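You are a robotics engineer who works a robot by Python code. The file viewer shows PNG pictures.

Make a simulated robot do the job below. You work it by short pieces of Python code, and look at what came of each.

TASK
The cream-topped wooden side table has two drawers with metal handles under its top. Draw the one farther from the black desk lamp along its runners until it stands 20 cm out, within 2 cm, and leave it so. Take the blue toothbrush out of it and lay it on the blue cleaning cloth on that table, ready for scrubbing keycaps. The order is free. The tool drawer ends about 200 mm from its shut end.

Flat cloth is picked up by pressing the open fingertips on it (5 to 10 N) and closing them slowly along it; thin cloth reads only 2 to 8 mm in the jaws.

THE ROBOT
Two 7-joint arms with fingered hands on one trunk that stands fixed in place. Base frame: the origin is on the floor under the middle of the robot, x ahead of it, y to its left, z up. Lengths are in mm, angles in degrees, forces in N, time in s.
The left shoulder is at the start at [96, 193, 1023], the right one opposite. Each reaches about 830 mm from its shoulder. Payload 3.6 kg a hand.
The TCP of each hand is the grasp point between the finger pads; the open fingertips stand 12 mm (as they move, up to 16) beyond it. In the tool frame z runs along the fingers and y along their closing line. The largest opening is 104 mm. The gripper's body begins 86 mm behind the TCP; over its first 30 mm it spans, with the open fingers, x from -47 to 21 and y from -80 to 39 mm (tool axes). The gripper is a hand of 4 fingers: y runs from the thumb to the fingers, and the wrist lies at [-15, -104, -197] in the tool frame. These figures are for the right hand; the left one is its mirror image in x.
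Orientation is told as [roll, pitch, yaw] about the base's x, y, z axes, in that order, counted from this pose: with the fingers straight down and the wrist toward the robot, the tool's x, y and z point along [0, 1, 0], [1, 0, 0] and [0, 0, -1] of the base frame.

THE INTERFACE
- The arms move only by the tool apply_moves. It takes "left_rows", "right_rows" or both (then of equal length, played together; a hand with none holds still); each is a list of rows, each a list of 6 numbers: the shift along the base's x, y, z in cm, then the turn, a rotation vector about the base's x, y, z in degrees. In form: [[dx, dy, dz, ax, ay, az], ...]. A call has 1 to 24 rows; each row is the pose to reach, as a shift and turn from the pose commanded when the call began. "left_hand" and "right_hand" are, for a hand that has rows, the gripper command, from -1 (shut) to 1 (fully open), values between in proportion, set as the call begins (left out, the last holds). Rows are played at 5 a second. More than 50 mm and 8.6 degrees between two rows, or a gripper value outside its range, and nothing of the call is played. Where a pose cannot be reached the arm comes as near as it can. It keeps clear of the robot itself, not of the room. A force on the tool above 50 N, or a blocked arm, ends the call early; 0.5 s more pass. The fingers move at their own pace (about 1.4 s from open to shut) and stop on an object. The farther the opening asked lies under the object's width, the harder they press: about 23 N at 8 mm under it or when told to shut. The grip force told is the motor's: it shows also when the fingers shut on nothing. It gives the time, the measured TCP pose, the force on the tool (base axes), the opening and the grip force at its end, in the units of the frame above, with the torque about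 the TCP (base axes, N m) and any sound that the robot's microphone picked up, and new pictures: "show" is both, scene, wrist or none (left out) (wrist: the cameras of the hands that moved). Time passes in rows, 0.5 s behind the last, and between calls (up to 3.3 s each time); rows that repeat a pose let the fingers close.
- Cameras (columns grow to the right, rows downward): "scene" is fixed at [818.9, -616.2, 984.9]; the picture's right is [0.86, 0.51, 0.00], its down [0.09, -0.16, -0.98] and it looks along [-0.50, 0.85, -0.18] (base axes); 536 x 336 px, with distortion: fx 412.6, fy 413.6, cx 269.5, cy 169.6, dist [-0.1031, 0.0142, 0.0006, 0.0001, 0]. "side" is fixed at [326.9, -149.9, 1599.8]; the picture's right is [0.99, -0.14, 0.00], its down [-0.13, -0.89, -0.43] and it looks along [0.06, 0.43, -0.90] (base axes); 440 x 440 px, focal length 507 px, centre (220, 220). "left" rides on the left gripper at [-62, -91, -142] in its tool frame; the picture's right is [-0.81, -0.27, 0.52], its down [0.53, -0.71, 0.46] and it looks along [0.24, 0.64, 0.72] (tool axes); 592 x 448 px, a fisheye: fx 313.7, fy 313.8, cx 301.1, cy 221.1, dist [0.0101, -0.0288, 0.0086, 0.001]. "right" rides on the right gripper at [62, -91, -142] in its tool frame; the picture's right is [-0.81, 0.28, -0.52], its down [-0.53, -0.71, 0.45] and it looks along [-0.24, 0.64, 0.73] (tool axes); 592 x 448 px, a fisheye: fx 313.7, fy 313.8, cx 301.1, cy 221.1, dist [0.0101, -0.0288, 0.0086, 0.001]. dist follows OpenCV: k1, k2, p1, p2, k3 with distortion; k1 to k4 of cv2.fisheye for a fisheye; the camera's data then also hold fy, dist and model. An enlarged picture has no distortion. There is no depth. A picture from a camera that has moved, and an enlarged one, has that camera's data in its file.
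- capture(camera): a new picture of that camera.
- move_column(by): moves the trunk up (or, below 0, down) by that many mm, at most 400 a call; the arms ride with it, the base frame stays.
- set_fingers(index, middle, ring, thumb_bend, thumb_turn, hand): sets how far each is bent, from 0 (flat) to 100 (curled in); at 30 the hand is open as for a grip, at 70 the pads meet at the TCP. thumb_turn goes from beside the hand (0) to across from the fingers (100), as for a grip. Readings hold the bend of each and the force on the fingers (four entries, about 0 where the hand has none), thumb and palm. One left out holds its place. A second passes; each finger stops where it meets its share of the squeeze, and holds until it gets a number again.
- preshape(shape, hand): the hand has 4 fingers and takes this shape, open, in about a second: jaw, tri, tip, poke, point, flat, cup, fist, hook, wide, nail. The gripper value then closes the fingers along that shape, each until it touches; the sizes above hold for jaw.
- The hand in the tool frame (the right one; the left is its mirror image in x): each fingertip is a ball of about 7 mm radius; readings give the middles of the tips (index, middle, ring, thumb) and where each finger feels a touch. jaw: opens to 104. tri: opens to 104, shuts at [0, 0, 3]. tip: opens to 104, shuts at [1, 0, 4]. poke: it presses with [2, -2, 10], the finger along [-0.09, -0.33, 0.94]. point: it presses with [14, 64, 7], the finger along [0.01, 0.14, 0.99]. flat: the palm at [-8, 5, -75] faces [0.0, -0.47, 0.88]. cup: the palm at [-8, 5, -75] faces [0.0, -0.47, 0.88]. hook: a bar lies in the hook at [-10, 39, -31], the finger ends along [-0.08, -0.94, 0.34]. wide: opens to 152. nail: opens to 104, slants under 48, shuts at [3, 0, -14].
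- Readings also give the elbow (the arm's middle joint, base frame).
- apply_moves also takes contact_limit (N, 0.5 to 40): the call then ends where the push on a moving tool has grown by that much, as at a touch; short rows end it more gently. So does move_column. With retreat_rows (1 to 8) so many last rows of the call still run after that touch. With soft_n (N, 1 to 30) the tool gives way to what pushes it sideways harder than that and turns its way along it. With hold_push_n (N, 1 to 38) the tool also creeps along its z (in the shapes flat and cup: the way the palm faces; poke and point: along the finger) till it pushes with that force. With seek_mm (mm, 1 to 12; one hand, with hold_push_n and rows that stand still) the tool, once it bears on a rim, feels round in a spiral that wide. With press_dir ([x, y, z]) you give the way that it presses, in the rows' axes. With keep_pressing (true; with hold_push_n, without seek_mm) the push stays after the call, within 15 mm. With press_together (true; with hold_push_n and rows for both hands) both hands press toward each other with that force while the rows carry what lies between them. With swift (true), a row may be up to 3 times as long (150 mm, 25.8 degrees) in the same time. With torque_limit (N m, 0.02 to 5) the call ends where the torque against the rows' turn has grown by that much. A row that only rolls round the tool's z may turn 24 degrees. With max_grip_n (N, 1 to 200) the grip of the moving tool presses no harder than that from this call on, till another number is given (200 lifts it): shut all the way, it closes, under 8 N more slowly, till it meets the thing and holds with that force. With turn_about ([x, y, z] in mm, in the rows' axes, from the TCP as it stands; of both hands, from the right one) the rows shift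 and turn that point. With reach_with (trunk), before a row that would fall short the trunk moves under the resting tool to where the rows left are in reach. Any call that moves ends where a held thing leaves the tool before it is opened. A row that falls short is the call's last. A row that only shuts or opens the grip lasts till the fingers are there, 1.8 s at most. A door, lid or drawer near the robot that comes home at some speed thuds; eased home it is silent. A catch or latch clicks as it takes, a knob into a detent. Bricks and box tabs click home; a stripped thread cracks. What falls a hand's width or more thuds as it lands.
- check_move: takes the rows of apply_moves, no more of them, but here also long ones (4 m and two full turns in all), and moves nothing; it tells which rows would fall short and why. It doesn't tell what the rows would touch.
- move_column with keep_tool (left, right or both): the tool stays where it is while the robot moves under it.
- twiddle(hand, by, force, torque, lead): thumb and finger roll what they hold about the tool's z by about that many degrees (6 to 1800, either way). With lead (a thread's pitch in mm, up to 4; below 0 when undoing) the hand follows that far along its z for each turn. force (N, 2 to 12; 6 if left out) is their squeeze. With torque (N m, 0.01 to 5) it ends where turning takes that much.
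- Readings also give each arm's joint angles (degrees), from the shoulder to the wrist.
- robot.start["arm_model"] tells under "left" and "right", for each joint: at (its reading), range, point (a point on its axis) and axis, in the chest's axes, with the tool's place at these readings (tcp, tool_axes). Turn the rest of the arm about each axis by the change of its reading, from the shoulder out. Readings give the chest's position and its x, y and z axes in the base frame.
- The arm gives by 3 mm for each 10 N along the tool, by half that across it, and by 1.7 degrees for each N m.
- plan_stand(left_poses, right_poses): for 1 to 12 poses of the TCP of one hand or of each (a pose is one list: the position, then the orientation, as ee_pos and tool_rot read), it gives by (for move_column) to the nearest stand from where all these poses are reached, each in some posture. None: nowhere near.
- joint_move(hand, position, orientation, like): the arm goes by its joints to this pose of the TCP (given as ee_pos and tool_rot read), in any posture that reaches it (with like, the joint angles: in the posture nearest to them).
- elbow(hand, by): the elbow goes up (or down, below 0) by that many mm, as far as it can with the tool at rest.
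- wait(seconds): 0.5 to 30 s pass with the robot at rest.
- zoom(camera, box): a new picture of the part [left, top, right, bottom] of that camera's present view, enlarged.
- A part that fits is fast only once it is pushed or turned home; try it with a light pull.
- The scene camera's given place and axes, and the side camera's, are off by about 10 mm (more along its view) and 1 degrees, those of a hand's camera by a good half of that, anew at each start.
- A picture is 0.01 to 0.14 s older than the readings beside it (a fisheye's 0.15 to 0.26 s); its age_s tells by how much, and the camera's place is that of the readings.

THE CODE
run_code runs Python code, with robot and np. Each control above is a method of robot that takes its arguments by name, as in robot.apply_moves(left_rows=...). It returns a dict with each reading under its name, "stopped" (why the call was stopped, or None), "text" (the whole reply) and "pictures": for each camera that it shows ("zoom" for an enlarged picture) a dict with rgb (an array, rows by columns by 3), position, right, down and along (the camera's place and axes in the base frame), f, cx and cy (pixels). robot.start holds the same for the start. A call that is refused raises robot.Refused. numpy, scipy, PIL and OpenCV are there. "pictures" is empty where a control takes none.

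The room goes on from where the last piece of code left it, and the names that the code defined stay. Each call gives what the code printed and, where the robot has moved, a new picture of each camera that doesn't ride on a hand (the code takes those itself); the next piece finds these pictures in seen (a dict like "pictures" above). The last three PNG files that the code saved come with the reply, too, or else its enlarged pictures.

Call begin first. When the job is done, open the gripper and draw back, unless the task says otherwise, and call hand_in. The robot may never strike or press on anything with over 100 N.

Request:
begin()

```text
The code runs in /workdir/runs/start0.
clock: 0.0
left_ee_pos: [421.7, 394.2, 999.8]
left_tool_rot: [0.0, 0.0, -0.1]
left_force: [0.4, -0.1, 0.4]
left_ft_torque: [0.03, 0.02, 0.01]
left_finger_gap: 103.7
left_grasp_force: 0.1
left_shape: jaw
left_bend: [30.0, 30.0, 30.0, 30.0, 97.0]
left_finger forces: [0.0, 0.0, 0.0, 0.0, 0.0, 0.1]
left_fingertips: [[-6.4, 58.0, 3.6], [11.5, 59.3, 4.1], [27.9, 59.7, 0.8], [-0.2, -59.0, 2.1]]
left_joint angles: [45.8, 83.0, 33.4, 118.9, 87.1, -97.6, 25.1]
left_elbow: [121.1, 507.2, 1004.3]
right_ee_pos: [592.6, -23.3, 995.3]
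right_tool_rot: [0.0, -0.1, 0.0]
right_force: [0.1, 0.1, -0.5]
right_ft_torque: [0.03, -0.03, 0.01]
right_finger_gap: 103.5
right_grasp_force: 0.1
right_shape: jaw
right_bend: [30.0, 30.0, 30.0, 30.0, 97.0]
right_finger forces: [0.0, 0.0, 0.0, 0.0, 0.0, 0.1]
right_fingertips: [[6.0, 58.0, 3.7], [-10.4, 57.9, 4.5], [-28.1, 58.4, -0.4], [0.2, -59.4, 1.6]]
right_joint angles: [135.7, 22.2, -70.4, 93.2, -115.7, 98.7, -115.6]
right_elbow: [389.1, -285.2, 1079.6]
trunk travel left (down, up): [-250.0, 286.0]
chest position: [79.2, 0.2, 1034.6]
chest axes: [[0.8012, 0.0002, -0.5984], [-0.0002, 1.0, 0.0], [0.5984, 0.0001, 0.8012]]
at 0 s; pictures: scene, side
```

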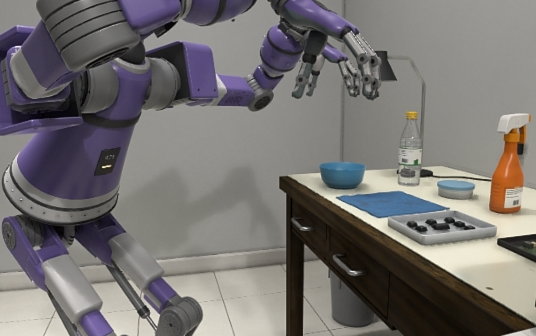

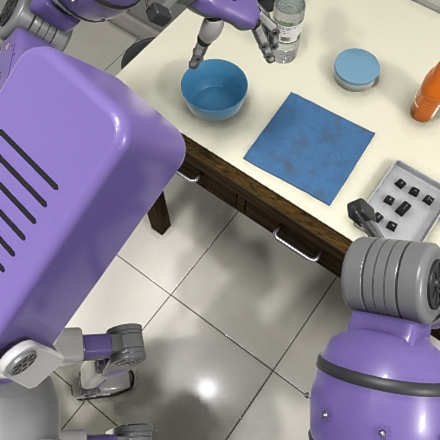

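```python
import numpy as np, cv2
from PIL import Image
print(robot.start.keys())
for k,v in robot.start['pictures'].items():
    print(k,{a:b for a,b in v.items() if a!='rgb'})
def save(p,name,sc=1):
    im=Image.fromarray(p['rgb'] if isinstance(p,dict) else p)
    if sc!=1: im=im.resize((int(im.width*sc),int(im.height*sc)),Image.LANCZOS)
    im.save(name+'.png')
L0=robot.capture(camera='left')['pictures']['left']
R0=robot.capture(camera='right')['pictures']['right']
print({a:b for a,b in L0.items() if a!='rgb'})
save(L0,'l0',1.6);save(R0,'r0',1.6)
z=robot.zoom(camera='scene',box=[268,30,536,336])
print(z['text'])
Z0=z['pictures']['zoom'];save(Z0,'z0')
print({a:b for a,b in Z0.items() if a!='rgb'},Z0['rgb'].shape)
print(robot.start['arm_model'])
```

```text
dict_keys(['stopped', 'text', 'clock', 'left_ee_pos', 'left_tool_rot', 'left_force', 'left_ft_torque', 'left_finger_gap', 'left_grasp_force', 'left_shape', 'left_bend', 'left_finger forces', 'left_fingertips', 'left_joint angles', 'left_elbow', 'right_ee_pos', 'right_tool_rot', 'right_force', 'right_ft_torque', 'right_finger_gap', 'right_grasp_force', 'right_shape', 'right_bend', 'right_finger forces', 'right_fingertips', 'right_joint angles', 'right_elbow', 'trunk travel left (down, up)', 'chest position', 'chest axes', 'pictures', 'arm_model'])
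scene {'position': array([ 818.9, -616.2,  984.9]), 'right': array([0.8609, 0.5088, 0.    ]), 'down': array([ 0.0916, -0.1551, -0.9836]), 'along': array([-0.5005,  0.8468, -0.1801]), 'f': 412.6, 'cx': 269.5, 'cy': 169.6, 'fy': 413.6, 'dist': array([-1.031e-01,  1.420e-02,  6.000e-04,  1.000e-04,  0.000e+00]), 'model': 'radial', 'age_s': 0.09}
right {'position': array([ 503.3,   39. , 1136.7]), 'right': array([ 0.2754, -0.81  ,  0.5176]), 'down': array([-0.7118, -0.5338, -0.4565]), 'along': array([ 0.6461, -0.2428, -0.7236]), 'f': 313.7, 'cx': 301.1, 'cy': 221.1, 'fy': 313.8, 'dist': array([ 0.0101, -0.0288,  0.0086,  0.001 ]), 'model': 'fisheye', 'age_s': 0.183}
left {'position': array([ 331.4,  331.7, 1142.2]), 'right': array([-0.2748, -0.8098, -0.5183]), 'down': array([-0.7134,  0.5332, -0.4547]), 'along': array([ 0.6447,  0.2448, -0.7243]), 'f': 313.7, 'cx': 301.1, 'cy': 221.1, 'fy': 313.8, 'dist': array([ 0.0101, -0.0288,  0.0086,  0.001 ]), 'model': 'fisheye', 'age_s': 0.245}
side {'position': array([ 326.9, -149.9, 1599.8]), 'right': array([ 0.9899, -0.1421,  0.    ]), 'down': array([-0.1283, -0.8937, -0.43  ]), 'along': array([ 0.0611,  0.4256, -0.9028]), 'f': 506.9, 'cx': 220.0, 'cy': 220.0, 'age_s': 0.074}
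{'position': array([ 331.4,  331.7, 1142.2]), 'right': array([-0.2748, -0.8098, -0.5183]), 'down': array([-0.7134,  0.5332, -0.4547]), 'along': array([ 0.6447,  0.2448, -0.7243]), 'f': 313.7, 'cx': 301.1, 'cy': 221.1, 'fy': 313.8, 'dist': array([ 0.0101, -0.0288,  0.0086,  0.001 ]), 'model': 'fisheye', 'age_s': 0.245}
1.02 times; it has an f, cx and cy of its own
{'position': array([ 818.9, -616.2,  984.9]), 'right': array([0.8609, 0.5088, 0.    ]), 'down': array([ 0.0916, -0.1551, -0.9836]), 'along': array([-0.5005,  0.8468, -0.1801]), 'f': 422.1, 'cx': 235.6, 'cy': 151.1, 'age_s': 0.09} (332, 536, 3)
{'left': {'at': [45.82, 82.98, 33.42, 118.89, 87.09, -97.62, 25.11], 'range': [[-66.0, 170.0], [-23.0, 147.0], [-147.0, 147.0], [2.0, 144.0], [-164.0, 164.0], [-115.0, 115.0], [-172.0, 172.0]], 'point': [[20.0, 124.6, 0.0], [20.0, 192.6, 0.0], [28.2, 285.5, -8.0], [52.9, 504.2, 2.0], [69.2, 491.8, 96.4], [93.5, 409.4, 272.5], [146.3, 409.4, 257.1]], 'axis': [[0.0, -1.0, 0.0], [0.697, 0.0, 0.7171], [-0.0877, -0.9925, 0.0852], [0.9779, -0.1021, -0.1824], [-0.1238, 0.4205, -0.8988], [-0.1186, -0.9056, -0.4073], [-0.9601, -0.0001, 0.2798]], 'slides': [False, False, False, False, False, False, False], 'tcp': [295.2, 394.4, 176.9], 'tool_axes': [[-0.0001, 1.0, -0.0001], [0.8012, 0.0001, 0.5984], [0.5984, 0.0, -0.8012]]}, 'right': {'at': [135.66, 22.23, -70.39, 93.16, -115.71, 98.72, -115.62], 'range': [[-66.0, 170.0], [-23.0, 147.0], [-147.0, 147.0], [2.0, 144.0], [-164.0, 164.0], [-115.0, 115.0], [-172.0, 172.0]], 'point': [[20.0, -124.6, 0.0], [20.0, -192.6, 0.0], [80.6, -228.0, 62.0], [222.1, -285.2, 220.8], [238.5, -212.7, 282.6], [233.3, -38.1, 371.2], [286.1, -38.1, 355.8]], 'axis': [[0.0, -1.0, 0.0], [0.7153, 0.0, -0.6989], [0.6469, -0.3784, 0.6621], [-0.7625, -0.3107, 0.5675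], [-0.0266, 0.8915, 0.4523], [-0.2516, 0.4319, -0.8661], [0.9603, 0.0001, -0.2789]], 'slides': [False, False, False, False, False, False, False], 'tcp': [435.1, -23.1, 275.8], 'tool_axes': [[-0.0002, 1.0, -0.0004], [0.8007, 0.0005, 0.5991], [0.5991, -0.0002, -0.8007]]}}
at 0 s; pictures: l0.png, r0.png, z0.png
```

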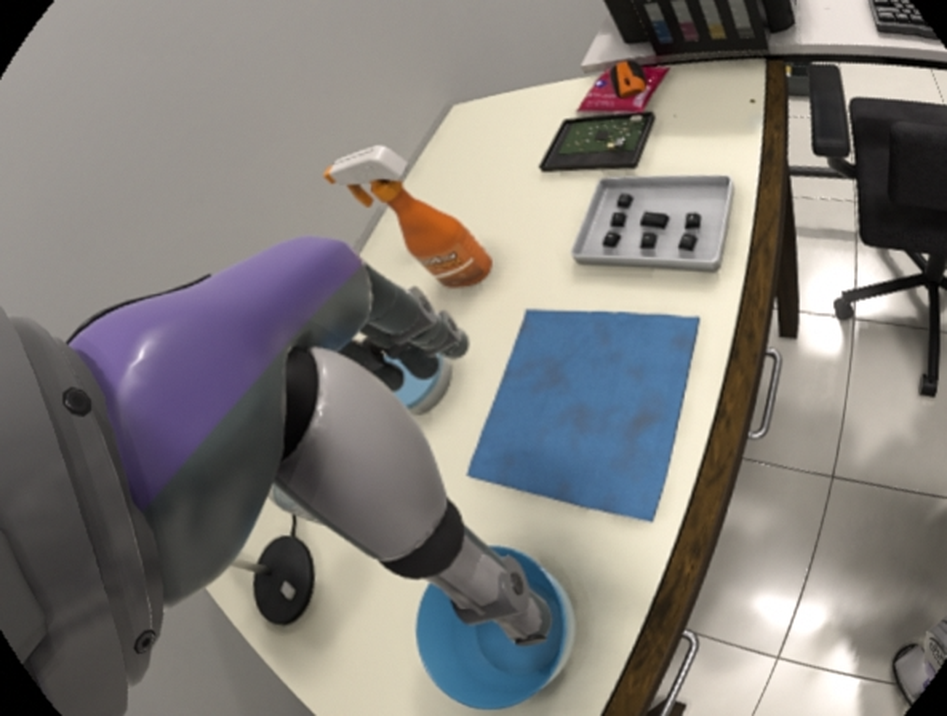

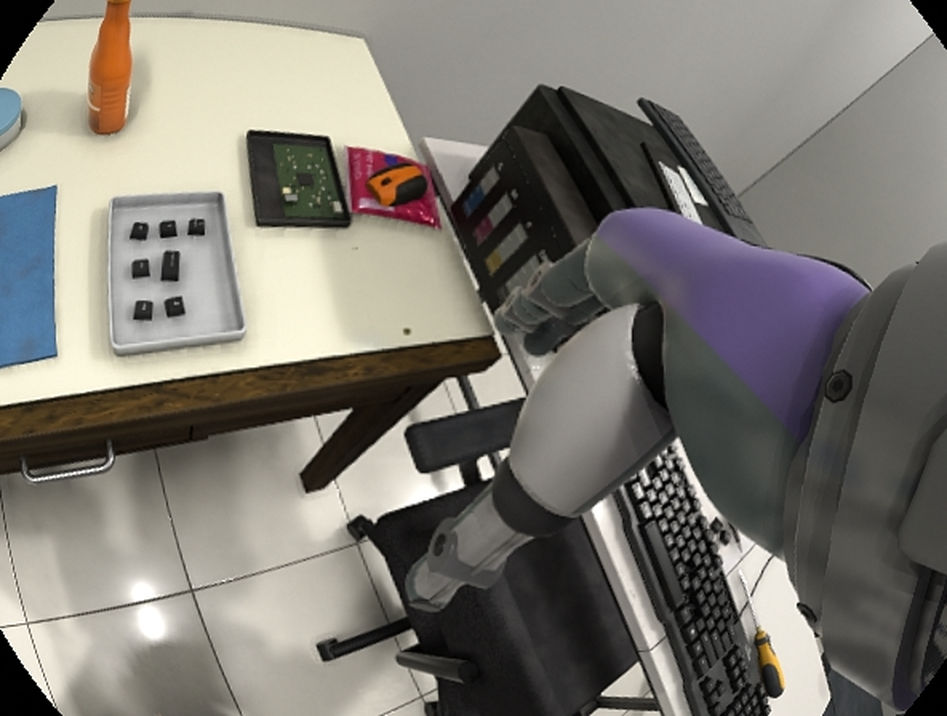

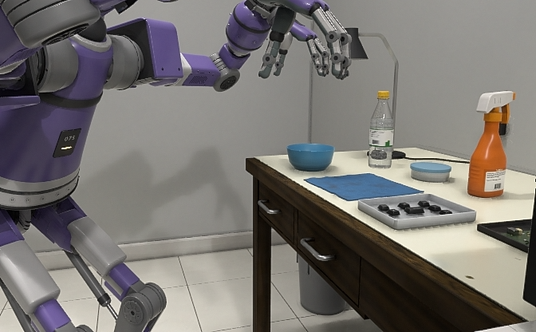

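```python
from scipy.spatial.transform import Rotation as Rot
np.set_printoptions(precision=1,suppress=True)
def ray(p,u,v):
    f=p['f'];fy=p.get('fy',f)
    K=np.array([[f,0,p['cx']],[0,fy,p['cy']],[0,0,1.]])
    m=p.get('model')
    if m=='fisheye':
        x=(u-p['cx'])/f;y=(v-p['cy'])/fy;td=np.hypot(x,y);k=p['dist'];t=td
        for _ in range(30): t=td/(1+k[0]*t**2+k[1]*t**4+k[2]*t**6+k[3]*t**8)
        d=np.array([x/td*np.sin(t),y/td*np.sin(t),np.cos(t)])
    elif m=='radial':
        q=cv2.undistortPoints(np.array([[[u,v]]],float),K,np.array(p['dist']))[0,0];d=np.array([q[0],q[1],1])
    else: d=np.array([(u-p['cx'])/f,(v-p['cy'])/fy,1])
    w=d[0]*np.array(p['right'])+d[1]*np.array(p['down'])+d[2]*np.array(p['along'])
    return np.array(p['position'],float),w/np.linalg.norm(w)
def proj(p,X):
    X=np.array(X,float)-p['position'];c=np.array([X@p['right'],X@p['down'],X@p['along']])
    f=p['f'];fy=p.get('fy',f);m=p.get('model')
    if m=='fisheye':
        r=np.hypot(c[0],c[1]);t=np.arctan2(r,c[2]);k=p['dist'];td=t*(1+k[0]*t**2+k[1]*t**4+k[2]*t**6+k[3]*t**8)
        x,y=c[0]/r*td,c[1]/r*td
    else:
        x,y=c[0]/c[2],c[1]/c[2]
        if m=='radial':
            k=p['dist'];r2=x*x+y*y;s=1+k[0]*r2+k[1]*r2*r2
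            x,y=x*s+2*k[2]*x*y+k[3]*(r2+2*x*x),y*s+k[2]*(r2+2*y*y)+2*k[3]*x*y
    return np.array([p['cx']+f*x,p['cy']+fy*y])
def tri(*obs):
    A=np.zeros((3,3));b=np.zeros(3);rs=[]
    for p,u,v in obs:
        o,d=ray(p,u,v);M=np.eye(3)-np.outer(d,d);A+=M;b+=M@o;rs.append((o,M))
    X=np.linalg.solve(A,b)
    return X,np.array([np.linalg.norm(M@(X-o)) for o,M in rs])
def onz(p,u,v,z):
    o,d=ray(p,u,v);return o+d*(z-o[2])/d[2]
def zoom(cam,box,name=None,sc=1):
    z=robot.zoom(camera=cam,box=box)['pictures']['zoom']
    if name: save(z,name,sc)
    return z
S0=robot.start['pictures']['scene'];D0=robot.start['pictures']['side']
Za=zoom('scene',[270,170,400,300],'za',1.5)
Zb=zoom('side',[220,170,360,310],'zb',1.5)
Zc=zoom('right',[0,220,150,330],'zc',1.5)
for Z in (Za,Zb,Zc): print(Z['rgb'].shape)
# cloth corners
s=1/1.6
print(tri((L0,526*s,310*s),(D0,375,133)))
print(tri((L0,699*s,317*s),(D0,330,204),(R0,56*s,356*s)))
print(tri((L0,654*s,519*s),(D0,244,158)))
print(tri((L0,469*s,473*s),(D0,292,93)))
print(tri((L0,526*s,310*s),(D0,375,133),(R0,57*s,186*s),(S0,450,209)))
```

```text
(332, 536, 3)
(440, 440, 3)
(592, 592, 3)
(array([727.8, 408.1, 726.3]), array([6.7, 6.7]))
(array([600.7, 257.5, 721.6]), array([9.1, 9.4, 7.2]))
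(array([446.3, 383.8, 736.7]), array([6.3, 6.3]))
(array([580. , 536.9, 725.1]), array([5.5, 5.5]))
(array([727.7, 403.7, 725.2]), array([ 4.8, 10.2, 13.2, 13. ]))
at 0 s; pictures: za.png, zb.png, zc.png
```

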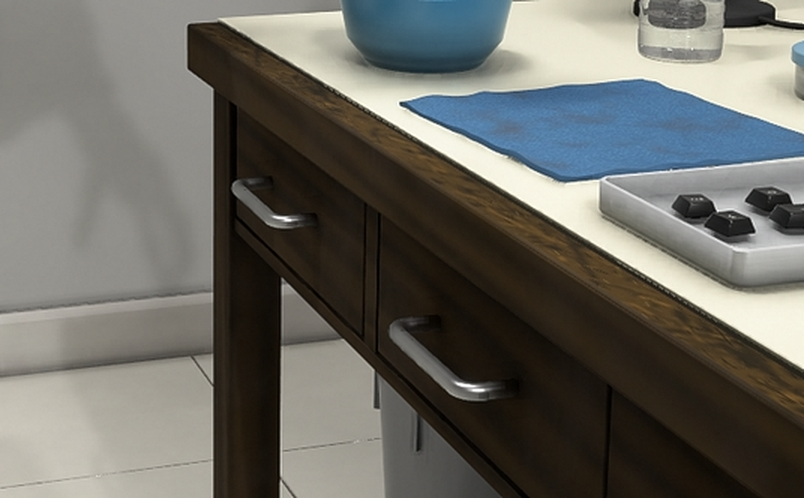

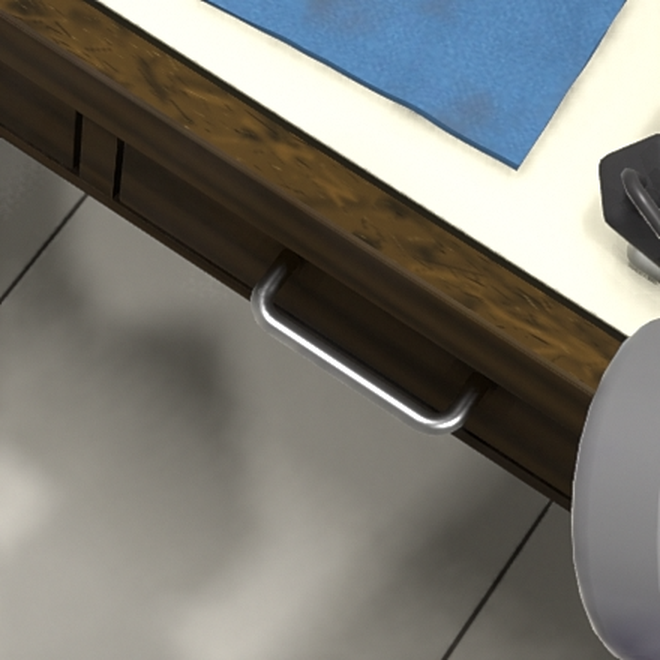

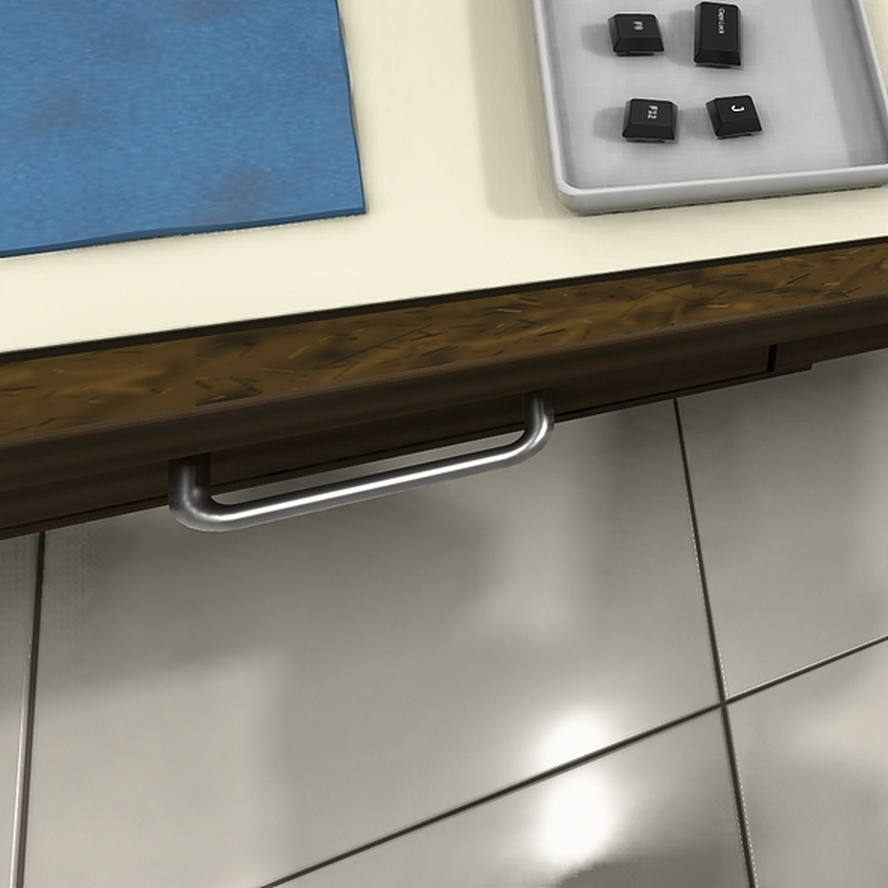

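```python
Zd=zoom('left',[420,170,540,290],'zd',1.5)
t=1/1.5
print('HL',tri((Za,398*t,331*t),(Zb,262*t,308*t),(Zc,194*t,510*t)))
print('HR',tri((Za,462*t,391*t),(Zb,441*t,424*t),(Zc,534*t,447*t)))
print('lamp',onz(L0,283/1.6,580/1.6,730))
for p,pts in ((Zb,[(5,45),(560,392)]),(Zc,[(5,445),(880,297)])):
    print([onz(p,u*t,v*t,725) for u,v in pts])
print([onz(R0,u/1.6,v/1.6,725) for u,v in [(495,340),(365,38),(300,373),(5,425)]])
print([onz(L0,u/1.6,v/1.6,725) for u,v in [(783,62),(453,104),(762,340),(645,712)]])
print([onz(D0,u,v,725) for u,v in [(118,72),(188,158),(340,252)]])
```

```text
HL (array([500.9, 255.2, 611.1]), array([15.9,  8.8,  9.4]))
HR (array([566.5, 184.3, 615.6]), array([15.6, 11.8,  9. ]))
lamp [560.5 835.1 730. ]
[array([400.8, 350.3, 725. ]), array([594.4, 163.8, 725. ])]
[array([506.8, 255.2, 725. ]), array([669.4,  90. , 725. ])]
[array([ 900.5, -108.3,  725. ]), array([1363.8,  334.3,  725. ]), array([728.6,  57.7, 725. ]), array([528.9, 251.2, 725. ])]
[array([ 849.6, -100.6,  725. ]), array([1315.4,  337.2,  725. ]), array([531.1, 219.9, 725. ]), array([294.5, 453.2, 725. ])]
[array([213.6, 655. , 725. ]), array([341.6, 409.7, 725. ]), array([597.2, 165.7, 725. ])]
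at 0 s; pictures: zd.png
```

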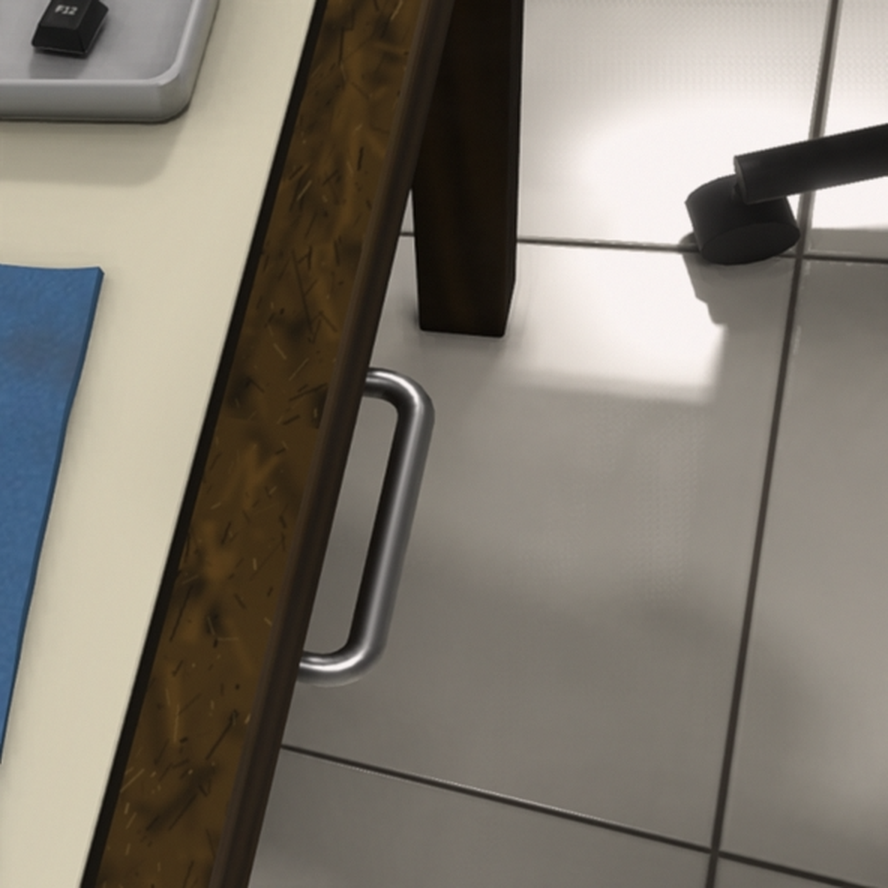

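```python
print('HL',tri((Zd,362*t,660*t),(Zb,262*t,308*t),(Zc,194*t,510*t)))
print('HR',tri((Zd,414*t,398*t),(Zb,441*t,424*t),(Zc,534*t,447*t)))
print('armrest tip',tri((L0,830/1.6,155/1.6),(R0,413/1.6,448/1.6)))
print('seat corner',tri((L0,865/1.6,243/1.6),(R0,380/1.6,520/1.6)))
print('desk', [onz(R0,u/1.6,v/1.6,740) for u,v in [(505,350),(590,520),(690,710)]])
R_REF=np.array([[0,1,0],[1,0,0],[0,0,-1.]]).T
def rpy2R(r): return Rot.from_euler('xyz',r,degrees=True).as_matrix()@R_REF
def R2rpy(R): return Rot.from_matrix(R@R_REF.T).as_euler('xyz',degrees=True)
ST=dict(robot.start)
def upd(r):
    for k,v in r.items():
        if k!='pictures': ST[k]=v
    return r
def pose(h): return np.array(ST[h+'_ee_pos'],float),rpy2R(ST[h+'_tool_rot'])
def mkrows(h,p,rpy=None,step=30,ang=6,hold=0,n=None):
    p0,R0_=pose(h);d=np.array(p,float)-p0
    rv=np.zeros(3) if rpy is None else Rot.from_matrix(rpy2R(rpy)@R0_.T).as_rotvec(degrees=True)
    if n is None: n=int(max(1,np.ceil(np.linalg.norm(d)/step),np.ceil(np.linalg.norm(rv)/ang)))
    rows=[list(d*(i/n)/10)+list(rv*i/n) for i in range(1,n+1)]
    rows+= [rows[-1]]*hold
    return [[float(x) for x in r] for r in rows]
def rep(h,r=None):
    r=r or ST
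    print('stopped:',r.get('stopped'),'| pos',r[h+'_ee_pos'],'rot',r[h+'_tool_rot'],'F',r[h+'_force'],'T',r[h+'_ft_torque'],'gap',r[h+'_finger_gap'],'grip',r[h+'_grasp_force'],'ff',r[h+'_finger forces'],'elbow',r[h+'_elbow'],'q',r[h+'_joint angles'])
def go(h,p,rpy=None,step=30,ang=6,hold=0,g=None,n=None,**kw):
    rows=mkrows(h,p,rpy,step,ang,hold,n)
    assert len(rows)<=24,len(rows)
    a={h+'_rows':rows}
    if g is not None: a[h+'_hand']=g
    r=upd(robot.apply_moves(**a,**kw));rep(h,r);return r
def chk(h,p,rpy=None,**kw):
    r=robot.check_move(**{h+'_rows':mkrows(h,p,rpy,**kw)});print(r['text']);return r
n_in=np.array([np.cos(np.radians(45.3)),np.sin(np.radians(45.3)),0]);e_l=np.array([-n_in[1],n_in[0],0])
H=np.array([532,218,615.])
for pit in (-53,-45):
    ps=[list(H+n_in*d)+[0,pit,45] for d in (0,-100,-200,-260)]
    print(pit,robot.plan_stand(right_poses=ps)['text'])
chk('right',H-n_in*120+[0,0,40],[0,-53,45])
```

```text
HL (array([502.1, 255.1, 614.8]), array([12. ,  6.9,  8.2]))
HR (array([569.6, 188.5, 608. ]), array([11.4, 10. ,  8.3]))
armrest tip (array([ 791.3, -110.6,  579.2]), array([9.6, 9.6]))
seat corner (array([ 759.6, -169.3,  348.4]), array([13.7, 13.7]))
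desk [array([ 881.8, -118.5,  740. ]), array([ 741.9, -278.9,  740. ]), array([ 563.5, -502.5,  740. ])]
-53 by: -100.0
-45 by: -100.0
right hand would fall short: row 7, 8, 9, 10, 11, 12, 13, 14 (row 7: joint 5 at its end (1 is at the shoulder); short by 4.0 mm and 1.0 degrees; another posture of the arm reaches the last pose; with reach_with the robot looks for a place from which the rows are in reach)
right fingertips at the last pose, as now bent (base frame): [[471.0, 164.0, 699.0], [484.0, 153.0, 700.0], [494.0, 138.0, 702.0], [425.0, 109.0, 607.0]]
at 0 s; pictures: scene, side
```

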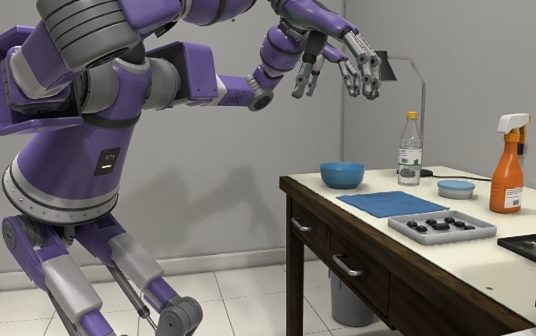

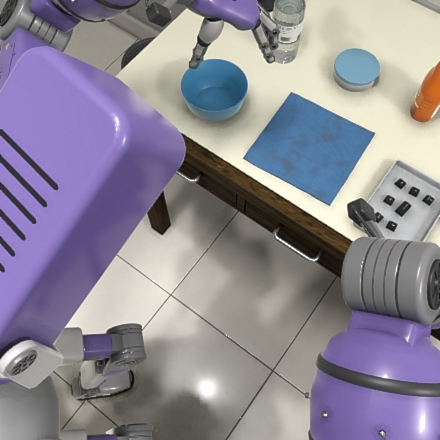

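```python
from scipy.optimize import least_squares
AM=robot.start['arm_model']
def chest():
    return np.array(ST['chest position'],float),np.array(ST['chest axes'],float).T
def fk(h,q,ch=None):
    m=AM[h];R=np.eye(3);t=np.zeros(3);pts=[]
    for i in range(7):
        a=np.array(m['axis'][i]);a=a/np.linalg.norm(a);p=np.array(m['point'][i])
        pts.append(R@p+t)
        Ri=Rot.from_rotvec(a*np.radians(q[i]-m['at'][i])).as_matrix()
        t=t+R@(p-Ri@p);R=R@Ri
    c,C=ch or chest()
    return c+C@(R@np.array(m['tcp'])+t),C@R@np.array(m['tool_axes']).T,np.array([c+C@p for p in pts])
def ik(h,p,R,q0,ch=None,w=0.02,wc=0.0):
    rg=np.array(AM[h]['range']);mid=rg.mean(1);half=(rg[:,1]-rg[:,0])/2
    q0=np.clip(q0,rg[:,0]+.1,rg[:,1]-.1)
    def f(q):
        P,RR,_=fk(h,q,ch)
        return np.r_[P-p,5*Rot.from_matrix(RR@R.T).as_rotvec(degrees=True),w*(q-q0),wc*((q-mid)/half)**4]
    s=least_squares(f,q0,bounds=(rg[:,0],rg[:,1]),max_nfev=60)
    return s.x,np.linalg.norm(s.fun[:6]),np.min(np.minimum(s.x-rg[:,0],rg[:,1]-s.x))
def allik(h,p,rpy,ch=None,N=16):
    rg=np.array(AM[h]['range']);rs=np.random.RandomState(0);out=[]
    for i in range(N):
        q,e,mg=ik(h,np.array(p,float),rpy2R(rpy),rs.uniform(rg[:,0],rg[:,1]),ch,w=0.0005,wc=2)
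        if e<2 and not any(np.abs(q-o[0]).max()<12 for o in out): out.append((q,e,mg))
    for q,e,mg in out: print('  q',q,'err %.1f margin %.0f'%(e,mg),'elbow',fk(h,q,ch)[2][3])
    return out
print(fk('right',ST['right_joint angles']))
c,C=chest()
for dz in (0,-100,-170):
  for d in (0,-200):
    print(dz,d);allik('right',H+n_in*d,[0,-53,45],(c+[0,0,dz],C),N=10)
```

```text
(array([592.6, -22.3, 995.5]), array([[-0.,  1.,  0.],
       [ 1.,  0., -0.],
       [-0.,  0., -1.]]), array([[  95.2, -124.4, 1022.6],
       [  95.3, -192.4, 1022.6],
       [ 180.9, -227.7, 1036.1],
       [ 389.3, -284.8, 1078.8],
       [ 439.3, -212.2, 1118.5],
       [ 487.9,  -37.5, 1192.6],
       [ 521. ,  -37.4, 1148.7]]))
0 0
  q [ 52.7  -3.  -51.1  67.2  29.8  10.7 -18.8] err 0.0 margin 20 elbow [ 198.1 -153.3  729.3]
  q [ 70.9   4.7 -83.4  67.2 -89.7 -29.8 130.3] err 0.0 margin 28 elbow [ 273.7 -189.   765.1]
  q [ 64.4   3.3 -72.5  67.3  78.8  22.8 -48.2] err 0.0 margin 26 elbow [ 248.5 -182.6  749.5]
  q [  43.6  -13.5  -30.2   67.3  121.2  -15.2 -130.5] err 0.0 margin 9 elbow [ 156.  -105.1  727.9]
0 -200
  q [ 22.1  19.7 -40.4 104.4  -5.8   9.7  10.6] err 0.0 margin 40 elbow [  40.8 -279.9  726.7]
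  q [ 52.8  35.  -82.3 104.4 -94.5 -35.7 120.8] err 0.0 margin 40 elbow [ 174.2 -347.7  762.2]
  q [ 30.3  26.9 -52.6 104.4  51.7  14.5 -40. ] err 0.0 margin 40 elbow [  80.4 -312.8  733.8]
  q [  12.4    4.1  -22.6  104.4  107.2  -23.7 -114.8] err 0.0 margin 27 elbow [  -9.1 -203.6  727.4]
-100 0
  q [ 60.8   5.2 -60.7  89.5 -43.9 -17.3  66.5] err 0.0 margin 28 elbow [ 236.  -195.5  642.7]
  q [ 69.8   9.1 -72.4  89.5 -52.2 -25.2  85.9] err 0.0 margin 32 elbow [ 273.1 -214.3  665.6]
  q [ 55.2   1.5 -53.   89.5 -28.9 -12.9  43.9] err 0.0 margin 25 elbow [ 210.5 -177.4  631.7]
-100 -200
  q [ 27.8  28.1 -47.  125.4 -35.8 -12.   47. ] err 0.0 margin 19 elbow [  70.5 -320.4  637.7]
  q [ 37.8  34.6 -58.7 125.4 -58.  -20.6  75.2] err 0.0 margin 19 elbow [ 115.5 -349.   652. ]
  q [ 21.7  22.2 -39.5 125.4   5.8  -9.5   0.9] err 0.0 margin 19 elbow [  39.9 -292.9  631.1]
  q [ 16.8  16.  -33.3 125.4  40.9 -13.  -38.4] err 0.0 margin 19 elbow [  14.5 -262.9  628.2]
-170 0
  q [ 75.7  10.5 -71.8 100.  -31.2 -32.7  69. ] err 0.0 margin 34 elbow [ 298.5 -222.   616. ]
-170 -200
  q [ 35.5  30.8 -50.6 137.6 -21.6 -26.9  37.6] err 0.0 margin 6 elbow [ 107.6 -332.7  572.8]
  q [ 48.   37.5 -63.7 137.6 -37.5 -33.5  60.4] err 0.0 margin 6 elbow [ 159.2 -361.5  596.7]
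  q [ 20.8  16.2 -35.  137.6  16.2 -25.8 -11.1] err 0.0 margin 6 elbow [  34.8 -263.3  553.5]
at 0 s; pictures: none, as the robot has not moved
```

```python
for pit in (-60,-50,-40):
    for d in (0,-100,-200,-260):
        print(pit,d,robot.plan_stand(right_poses=[list(H+n_in*d)+[0,pit,45]])['text'])
def fam(h,p,rpy,ch=None,q3s=(-30,-45,-60,-75,-90,-105),seed=(50,20,-60,90,70,30,-40)):
    rg=np.array(AM[h]['range']);R=rpy2R(rpy);q=np.array(seed,float)
    for q3 in q3s:
        def f(q):
            P,RR,_=fk(h,q,ch)
            return np.r_[P-p,5*Rot.from_matrix(RR@R.T).as_rotvec(degrees=True),q[2]-q3]
        s=least_squares(f,np.array(seed,float),bounds=(rg[:,0],rg[:,1]),max_nfev=60)
        print('  ',s.x,'err %.1f'%np.linalg.norm(s.fun),fk(h,s.x,ch)[2][3])
for d in (0,-200):
    print(d);fam('right',H+n_in*d,[0,-55,45],(c+[0,0,-60],C))
```

```text
-60 0 by: -100.0
-60 -100 by: 0.0
-60 -200 by: 0.0
-60 -260 by: 0.0
-50 0 by: -100.0
-50 -100 by: 0.0
-50 -200 by: 0.0
-50 -260 by: 0.0
-40 0 by: -100.0
-40 -100 by: 0.0
-40 -200 by: 0.0
-40 -260 by: 0.0
0
   [ 40.9 -13.9 -30.   80.4  84.1 -13.8 -93.6] err 0.0 [ 141.9 -103.1  665.9]
   [ 48.7  -3.8 -45.   80.4   6.    0.4  -0.1] err 0.0 [ 179.7 -151.2  663.7]
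   [ 58.1   3.4 -60.   80.4  95.3  12.9 -75.2] err 0.0 [ 222.8 -185.9  676.5]
   [ 68.4   7.7 -75.   80.4 103.   24.6 -69.4] err 0.0 [ 265.7 -206.2  700.1]
   [ 79.    9.1 -90.   80.4 110.1  35.6 -62.9] err 0.0 [ 305.5 -212.8  731.2]
   [  89.6    7.7 -105.    80.4  117.5   46.1  -55.9] err 0.0 [ 340.2 -206.2  767.8]
-200
   [ 14.4  12.5 -30.  116.1  95.1 -12.8 -95.8] err 0.0 [   1.7 -245.7  668.4]
   [ 24.9  25.5 -45.  116.1  70.5   5.3 -61.8] err 0.0 [  55.7 -307.9  674.1]
   [ 36.7  33.4 -60.  116.1  89.4  19.1 -73.2] err 0.0 [ 109.6 -343.   688.2]
   [ 49.1  37.6 -75.  116.1  95.   30.8 -72.2] err 0.0 [ 159.4 -360.4  706.1]
   [ 61.9  38.9 -90.  116.1  99.1  41.5 -70. ] err 0.0 [ 206.  -365.7  726.3]
   [  74.6   37.6 -105.   116.1  103.1   52.1  -67.1] err 0.0 [ 251.4 -360.4  749.2]
at 0 s; pictures: scene, side
```

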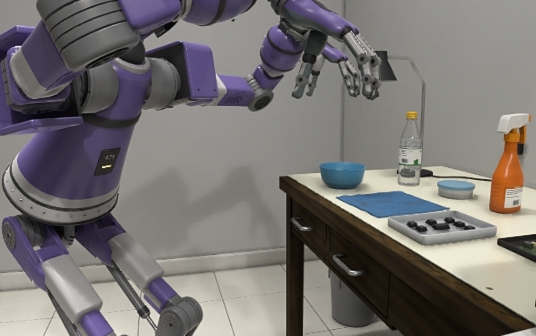

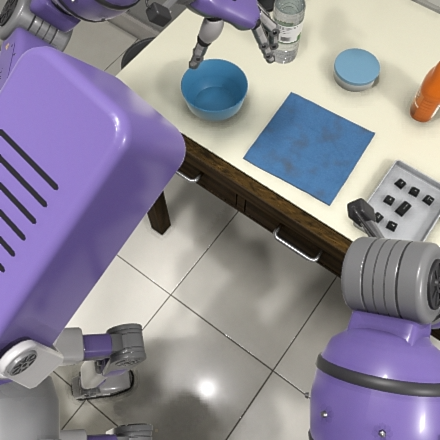

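```python
r=upd(robot.move_column(by=-100,keep_tool='both'));print(r['text'])
def simpath(h,qa,qb,N=10):
    for s_ in np.linspace(0,1,N+1):
        q=np.array(qa)*(1-s_)+np.array(qb)*s_
        P,R,pts=fk(h,q);print('%.1f'%s_,P,'n.P %.0f'%(P@n_in),'wrist',pts[5],'elbow',pts[3],'z',R[:,2])
V=H-n_in*170+[0,0,60]
fam('right',V,[0,-55,45])
fam('right',H,[0,-55,45])
fam('right',H-n_in*260,[0,-55,45])
```

```text
clock: 2.2
left_ee_pos: [421.7, 394.2, 999.9]
left_tool_rot: [0.0, 0.0, -0.1]
left_force: [-0.4, -0.4, 0.0]
left_ft_torque: [0.0, 0.0, -0.02]
left_finger_gap: 103.7
left_grasp_force: 0.1
left_shape: jaw
left_bend: [30.0, 30.0, 30.0, 30.0, 97.0]
left_finger forces: [0.0, 0.1, 0.0, 0.0, 0.0, 0.0]
left_fingertips: [[-6.4, 58.0, 3.6], [11.5, 59.3, 4.1], [27.9, 59.7, 0.8], [-0.2, -59.0, 2.1]]
left_joint angles: [52.5, 99.7, 39.5, 107.3, 102.1, -99.1, 23.6]
left_elbow: [133.0, 496.9, 992.6]
right_ee_pos: [592.6, -23.3, 995.7]
right_tool_rot: [0.0, -0.1, 0.0]
right_force: [-0.3, 0.7, -0.7]
right_ft_torque: [0.0, 0.0, 0.04]
right_finger_gap: 103.5
right_grasp_force: 0.1
right_shape: jaw
right_bend: [30.0, 30.0, 30.0, 30.0, 97.0]
right_finger forces: [0.0, 0.0, 0.0, 0.1, 0.1, 0.0]
right_fingertips: [[6.0, 58.0, 3.7], [-10.4, 57.9, 4.5], [-28.1, 58.4, -0.4], [0.2, -59.4, 1.6]]
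right_joint angles: [151.7, 18.1, -64.2, 84.9, -109.4, 107.6, -120.1]
right_elbow: [405.3, -262.1, 1034.4]
trunk travel left (down, up): [-150.0, 386.0]
chest position: [108.3, 0.7, 932.9]
chest axes: [[0.7406, 0.0, -0.6719], [0.0, 1.0, 0.0], [0.6719, 0.0, 0.7406]]
   [ 17.4   2.5 -30.  134.4  38.  -27.6 -44.7] err 0.0 [  14.8 -190.8  625.5]
   [  33.5   22.6  -47.   134.4  164.    21.2 -156.6] err 2.0 [  97.9 -292.2  623.7]
   [  46.2   31.   -60.   134.4  140.3   28.6 -125.1] err 0.0 [ 157.4 -331.   640.8]
   [  60.9   36.1  -75.   134.4  129.9   38.7 -107. ] err 0.0 [ 216.4 -353.   667.5]
   [ 75.7  37.7 -90.  134.4 125.9  48.7 -95.7] err 0.0 [ 269.  -359.5  698.6]
   [  90.4   36.1 -105.   134.4  124.8   59.1  -86.7] err 0.0 [ 318.2 -353.   734.7]
   [ 39.5 -16.2 -30.   93.9  52.  -18.7 -65.9] err 0.0 [134.1 -90.7 623.2]
   [ 49.6  -3.2 -45.   93.9  -0.7  -9.4   3.7] err 0.0 [ 183.3 -154.   614.3]
   [  61.1    5.7  -60.    94.   130.    17.3 -112.1] err 0.0 [ 238.  -197.6  628. ]
   [ 73.3  10.7 -75.   94.  122.5  28.8 -90.9] err 0.0 [ 290.3 -222.1  656.2]
   [ 85.7  12.3 -90.   94.  123.4  40.  -78.1] err 0.0 [ 337.2 -229.9  693.9]
   [  98.2   10.7 -105.    94.   127.3   50.8  -67.4] err 0.0 [ 377.3 -222.1  738.7]
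   [  7.   25.6 -30.  132.9 -74.2   6.6  75.3] err 0.0 [ -22.3 -313.6  670. ]
   [ 18.7  38.6 -45.  132.9  82.4  11.4 -75.5] err 0.0 [  39.6 -370.6  676. ]
   [ 31.5  45.9 -60.  132.9  89.7  24.2 -78.4] err 0.0 [  93.8 -398.6  685.8]
   [ 44.8  49.7 -75.  132.9  92.9  34.5 -77.9] err 0.0 [ 140.8 -411.5  696.7]
   [ 58.3  50.8 -90.  132.9  95.3  43.8 -76.9] err 0.0 [ 184.  -415.3  708.4]
   [  71.8   49.7 -105.   132.9   97.6   53.   -75.5] err 0.0 [ 226.9 -411.5  721.5]
at 2 s; pictures: scene, side
```

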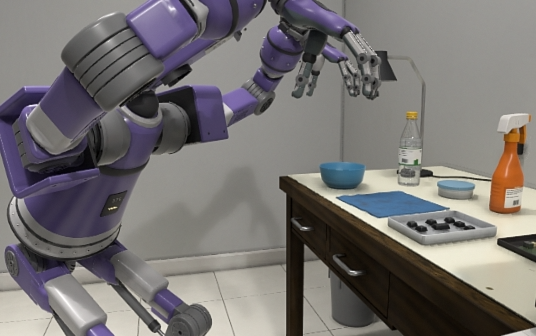

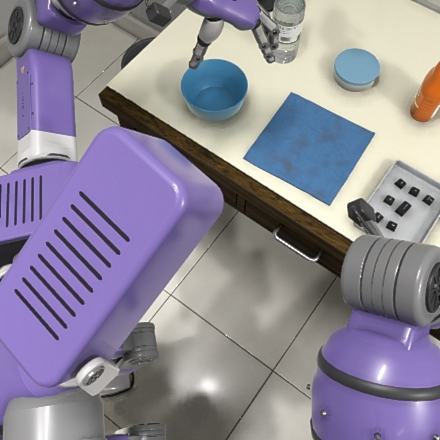

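```python
qa=ST['right_joint angles']
V=H-n_in*170+[0,0,60]
qb=[70,37,-84,134,127,45,-100]
simpath('right',qa,qb)
fam('right',V,[0,-55,45],q3s=(-75,-90),seed=(60,36,-75,134,-50,-38,73))
print();simpath('right',qa,[70,37,-84,134,-53,-45,80])
Ze=zoom('right',[150,230,450,447],'ze',1.5)
```

```text
0.0 [593.8 -22.5 996.6] n.P 402 wrist [ 488.8  -37.6 1193.6] elbow [ 406.1 -263.9 1033. ] z [ 0.  0. -1.]
0.1 [516.8  22.7 911.9] n.P 380 wrist [ 510.5  -36.3 1127.6] elbow [ 417.2 -273.5  990.3] z [-0.4  0.1 -0.9]
0.2 [419.1  46.8 878.7] n.P 328 wrist [ 520.7  -35.8 1060. ] elbow [ 421.6 -283.   946.7] z [-0.8  0.1 -0.6]
0.3 [336.3  50.4 898.1] n.P 272 wrist [519.4 -36.1 993.1] elbow [ 419.4 -292.5  903.3] z [-1.   0.1 -0.1]
0.4 [298.2  40.2 950.8] n.P 238 wrist [506.9 -37.5 928.9] elbow [ 410.6 -302.   861.2] z [-0.9 -0.   0.4]
0.5 [ 316.6   26.1 1002.9] n.P 241 wrist [483.9 -39.9 869.7] elbow [ 395.7 -311.3  821.4] z [-0.5 -0.1  0.8]
0.6 [ 379.3   18.2 1019.8] n.P 280 wrist [451.7 -43.3 817.3] elbow [ 375.  -320.6  784.8] z [ 0.  -0.1  1. ]
0.7 [453.6  23.  981.4] n.P 335 wrist [411.9 -47.9 773.3] elbow [ 349.4 -329.7  752.2] z [0.6 0.  0.8]
0.8 [500.3  41.6 891. ] n.P 381 wrist [366.5 -53.6 739. ] elbow [ 319.4 -338.8  724.3] z [0.9 0.2 0.4]
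0.9 [489.7  69.4 775.8] n.P 394 wrist [317.8 -60.3 715.2] elbow [ 286.  -347.7  701.8] z [ 0.9  0.4 -0.2]
1.0 [415.1  98.3 675. ] n.P 362 wrist [268.  -68.1 702.2] elbow [ 250.1 -356.5  685. ] z [ 0.6  0.6 -0.6]
   [ 60.9  36.1 -75.  134.4 -50.2 -38.7  73.1] err 0.0 [ 216.4 -353.1  667.5]
   [ 75.7  37.7 -90.  134.4 -54.1 -48.7  84.3] err 0.0 [ 269.  -359.5  698.6]

0.0 [593.8 -22.5 996.6] n.P 402 wrist [ 488.8  -37.6 1193.6] elbow [ 406.1 -263.9 1033. ] z [ 0.  0. -1.]
0.1 [595.5  42.4 936.2] n.P 449 wrist [ 510.5  -36.3 1127.6] elbow [ 417.2 -273.5  990.3] z [-0.1  0.4 -0.9]
0.2 [576.2 100.1 891.2] n.P 476 wrist [ 520.7  -35.8 1060. ] elbow [ 421.6 -283.   946.7] z [-0.2  0.7 -0.7]
0.3 [547.  143.9 863.3] n.P 487 wrist [519.4 -36.1 993.1] elbow [ 419.4 -292.5  903.3] z [-0.3  0.9 -0.3]
0.4 [519.1 170.7 848. ] n.P 486 wrist [506.9 -37.5 928.9] elbow [ 410.6 -302.   861.2] z [-0.2  1.   0. ]
0.5 [498.7 180.9 836.8] n.P 479 wrist [483.9 -39.9 869.7] elbow [ 395.7 -311.3  821.4] z [0.  0.9 0.3]
0.6 [486.  177.7 821.2] n.P 468 wrist [451.7 -43.3 817.3] elbow [ 375.  -320.6  784.8] z [0.4 0.8 0.4]
0.7 [476.4 165.1 796. ] n.P 452 wrist [411.9 -47.9 773.3] elbow [ 349.4 -329.7  752.2] z [0.7 0.7 0.3]
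0.8 [463.9 146.7 761. ] n.P 431 wrist [366.6 -53.5 739. ] elbow [ 319.4 -338.8  724.3] z [ 0.8  0.6 -0. ]
0.9 [444.1 124.3 719.4] n.P 401 wrist [317.8 -60.3 715.2] elbow [ 286.  -347.7  701.8] z [ 0.8  0.6 -0.3]
1.0 [415.   98.3 675.1] n.P 362 wrist [268.  -68.1 702.2] elbow [ 250.1 -356.5  685. ] z [ 0.6  0.6 -0.6]
at 2 s; pictures: ze.png
```

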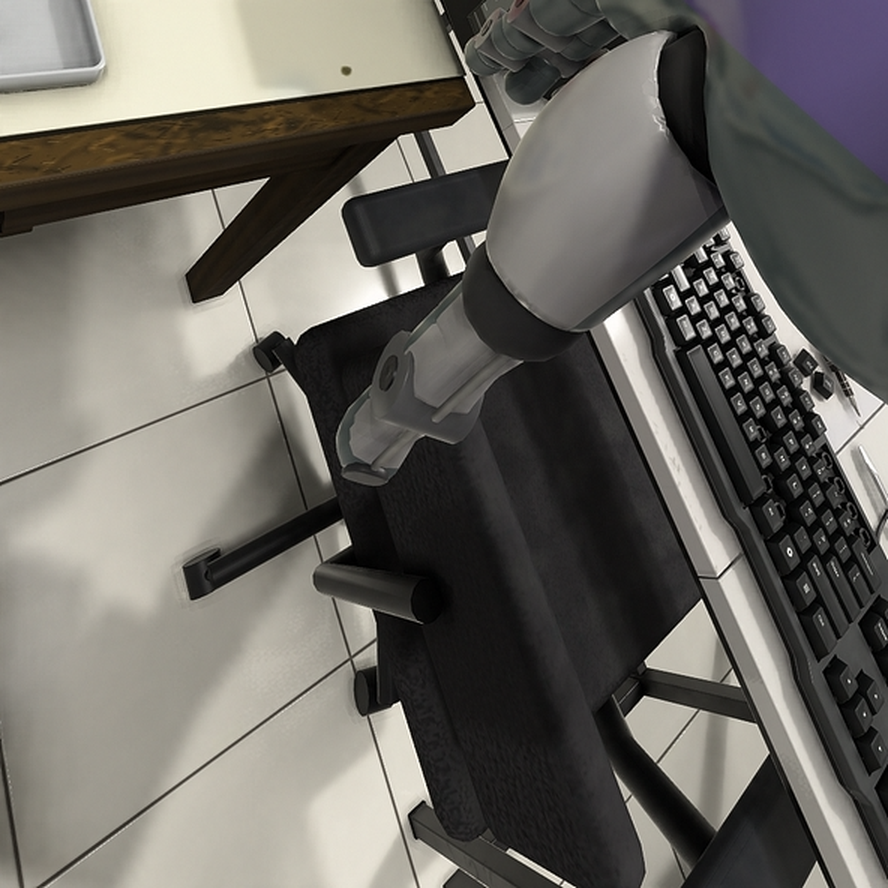

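```python
r=go('right',[520,-60,950],[0,0,0],hold=1)
R1=robot.capture(camera='right')['pictures']['right'];save(R1,'r1',1.6)
Zf=zoom('right',[150,200,450,447],'zf',1.5)
```

```text
stopped: None | pos [521.1, -60.0, 949.9] rot [0.1, -0.2, 0.0] F [0.0, -1.1, 0.3] T [0.05, -0.04, -0.04] gap 103.5 grip 0.2 ff [0.0, 0.0, 0.0, 0.0, 0.0, 0.0] elbow [382.5, -333.4, 1024.0] q [150.0, 31.8, -66.8, 111.2, -101.1, 107.4, -105.6]
at 3 s; pictures: scene, side, r1.png, zf.png
```

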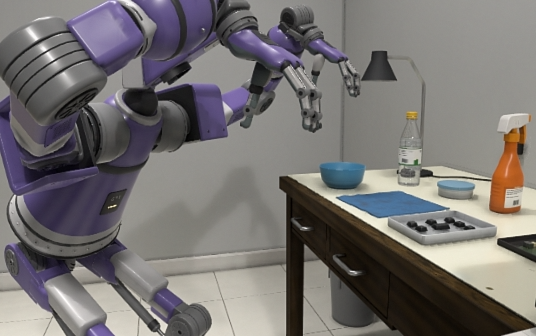

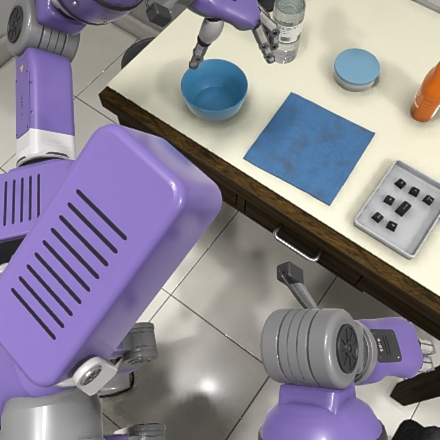

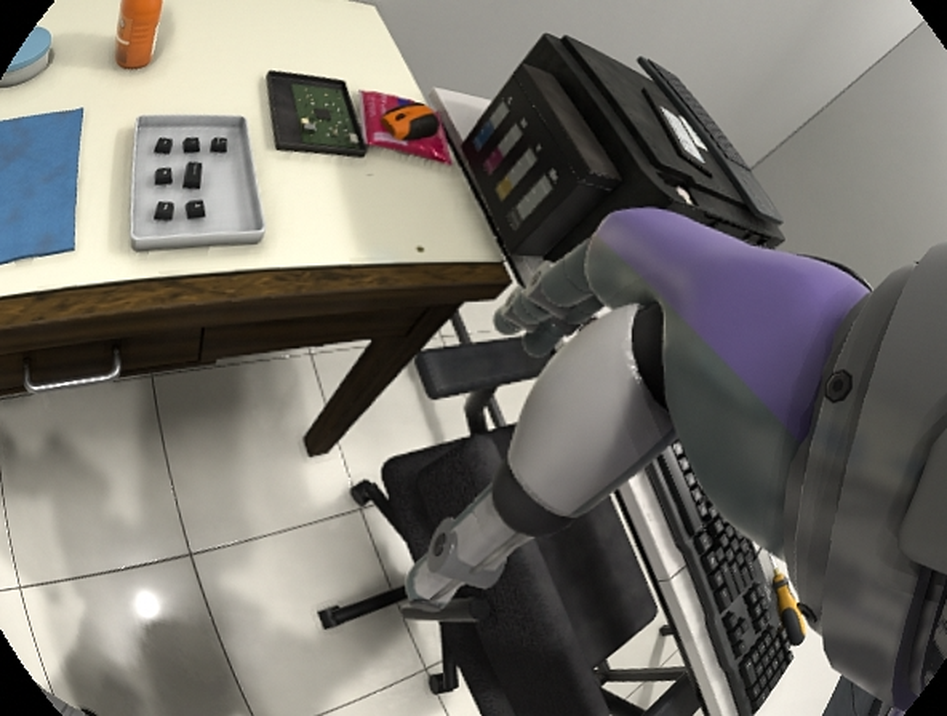

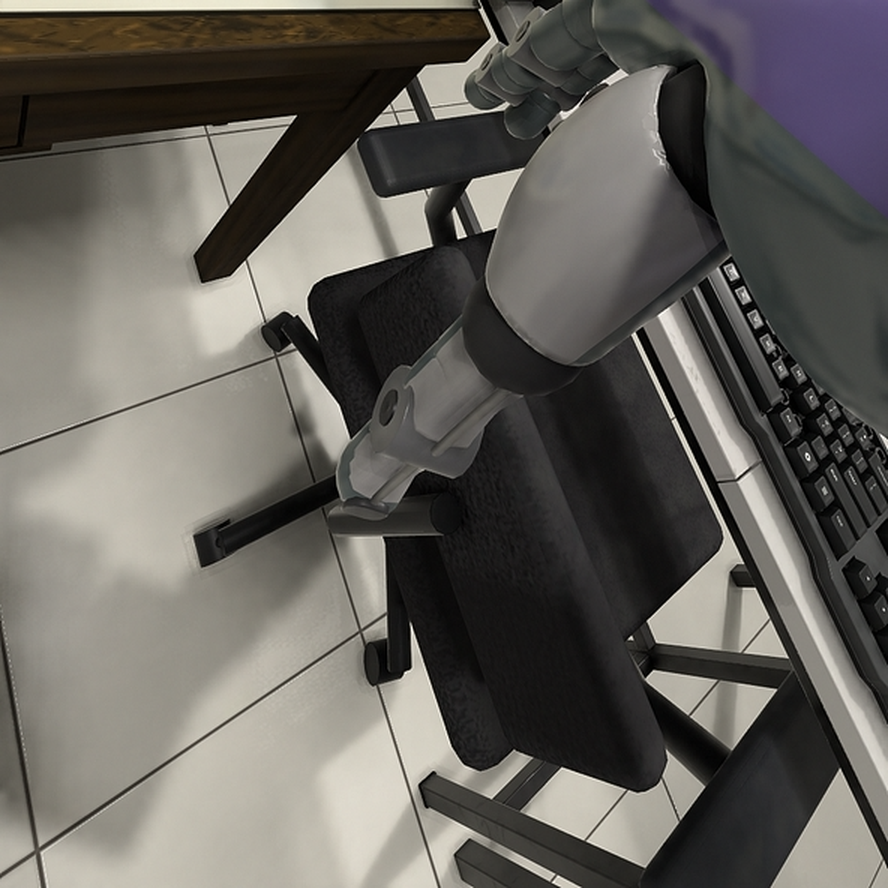

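```python
for nm,a,b in [('post top',(426,600),(446,514)),('back near top corner',(640,880),(655,780)),('back near low corner',(495,843),(520,750)),('desk joint',(700,578),(716,481)),('arm tip',(345,205),(360,140)),('seat corner',(298,340),(310,290)),('leg foot',(195,302),(203,282))]:
    print(nm,tri((Ze,a[0]*t,a[1]*t),(Zf,b[0]*t,b[1]*t)))
for z in (700,750): print([onz(Zf,u*t,v*t,z) for u,v in [(445,250),(655,780),(690,830),(800,680)]])
```

```text
post top (array([ 563. , -283.2,  570.1]), array([0.7, 0.7]))
back near top corner (array([ 457.7, -490.9,  597.3]), array([1.3, 1.3]))
back near low corner (array([ 446.8, -402.3,  547.4]), array([2.1, 2.1]))
desk joint (array([ 624.1, -409.9,  720.1]), array([0.4, 0.4]))
arm tip (array([811.2, -87.8, 593.1]), array([0., 0.]))
seat corner (array([ 749.7, -147.8,  398.1]), array([0.6, 0.6]))
leg foot (array([877.8, -74.3, -51.6]), array([0.5, 0.5]))
[array([ 686.5, -158.9,  700. ]), array([ 452.1, -386.8,  700. ]), array([ 437.1, -415.4,  700. ]), array([ 534., -516.,  700.])]
[array([ 653.8, -138.2,  750. ]), array([ 449.4, -337. ,  750. ]), array([ 436.3, -362. ,  750. ]), array([ 520.8, -449.7,  750. ])]
at 3 s; pictures: none, as the robot has not moved
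```

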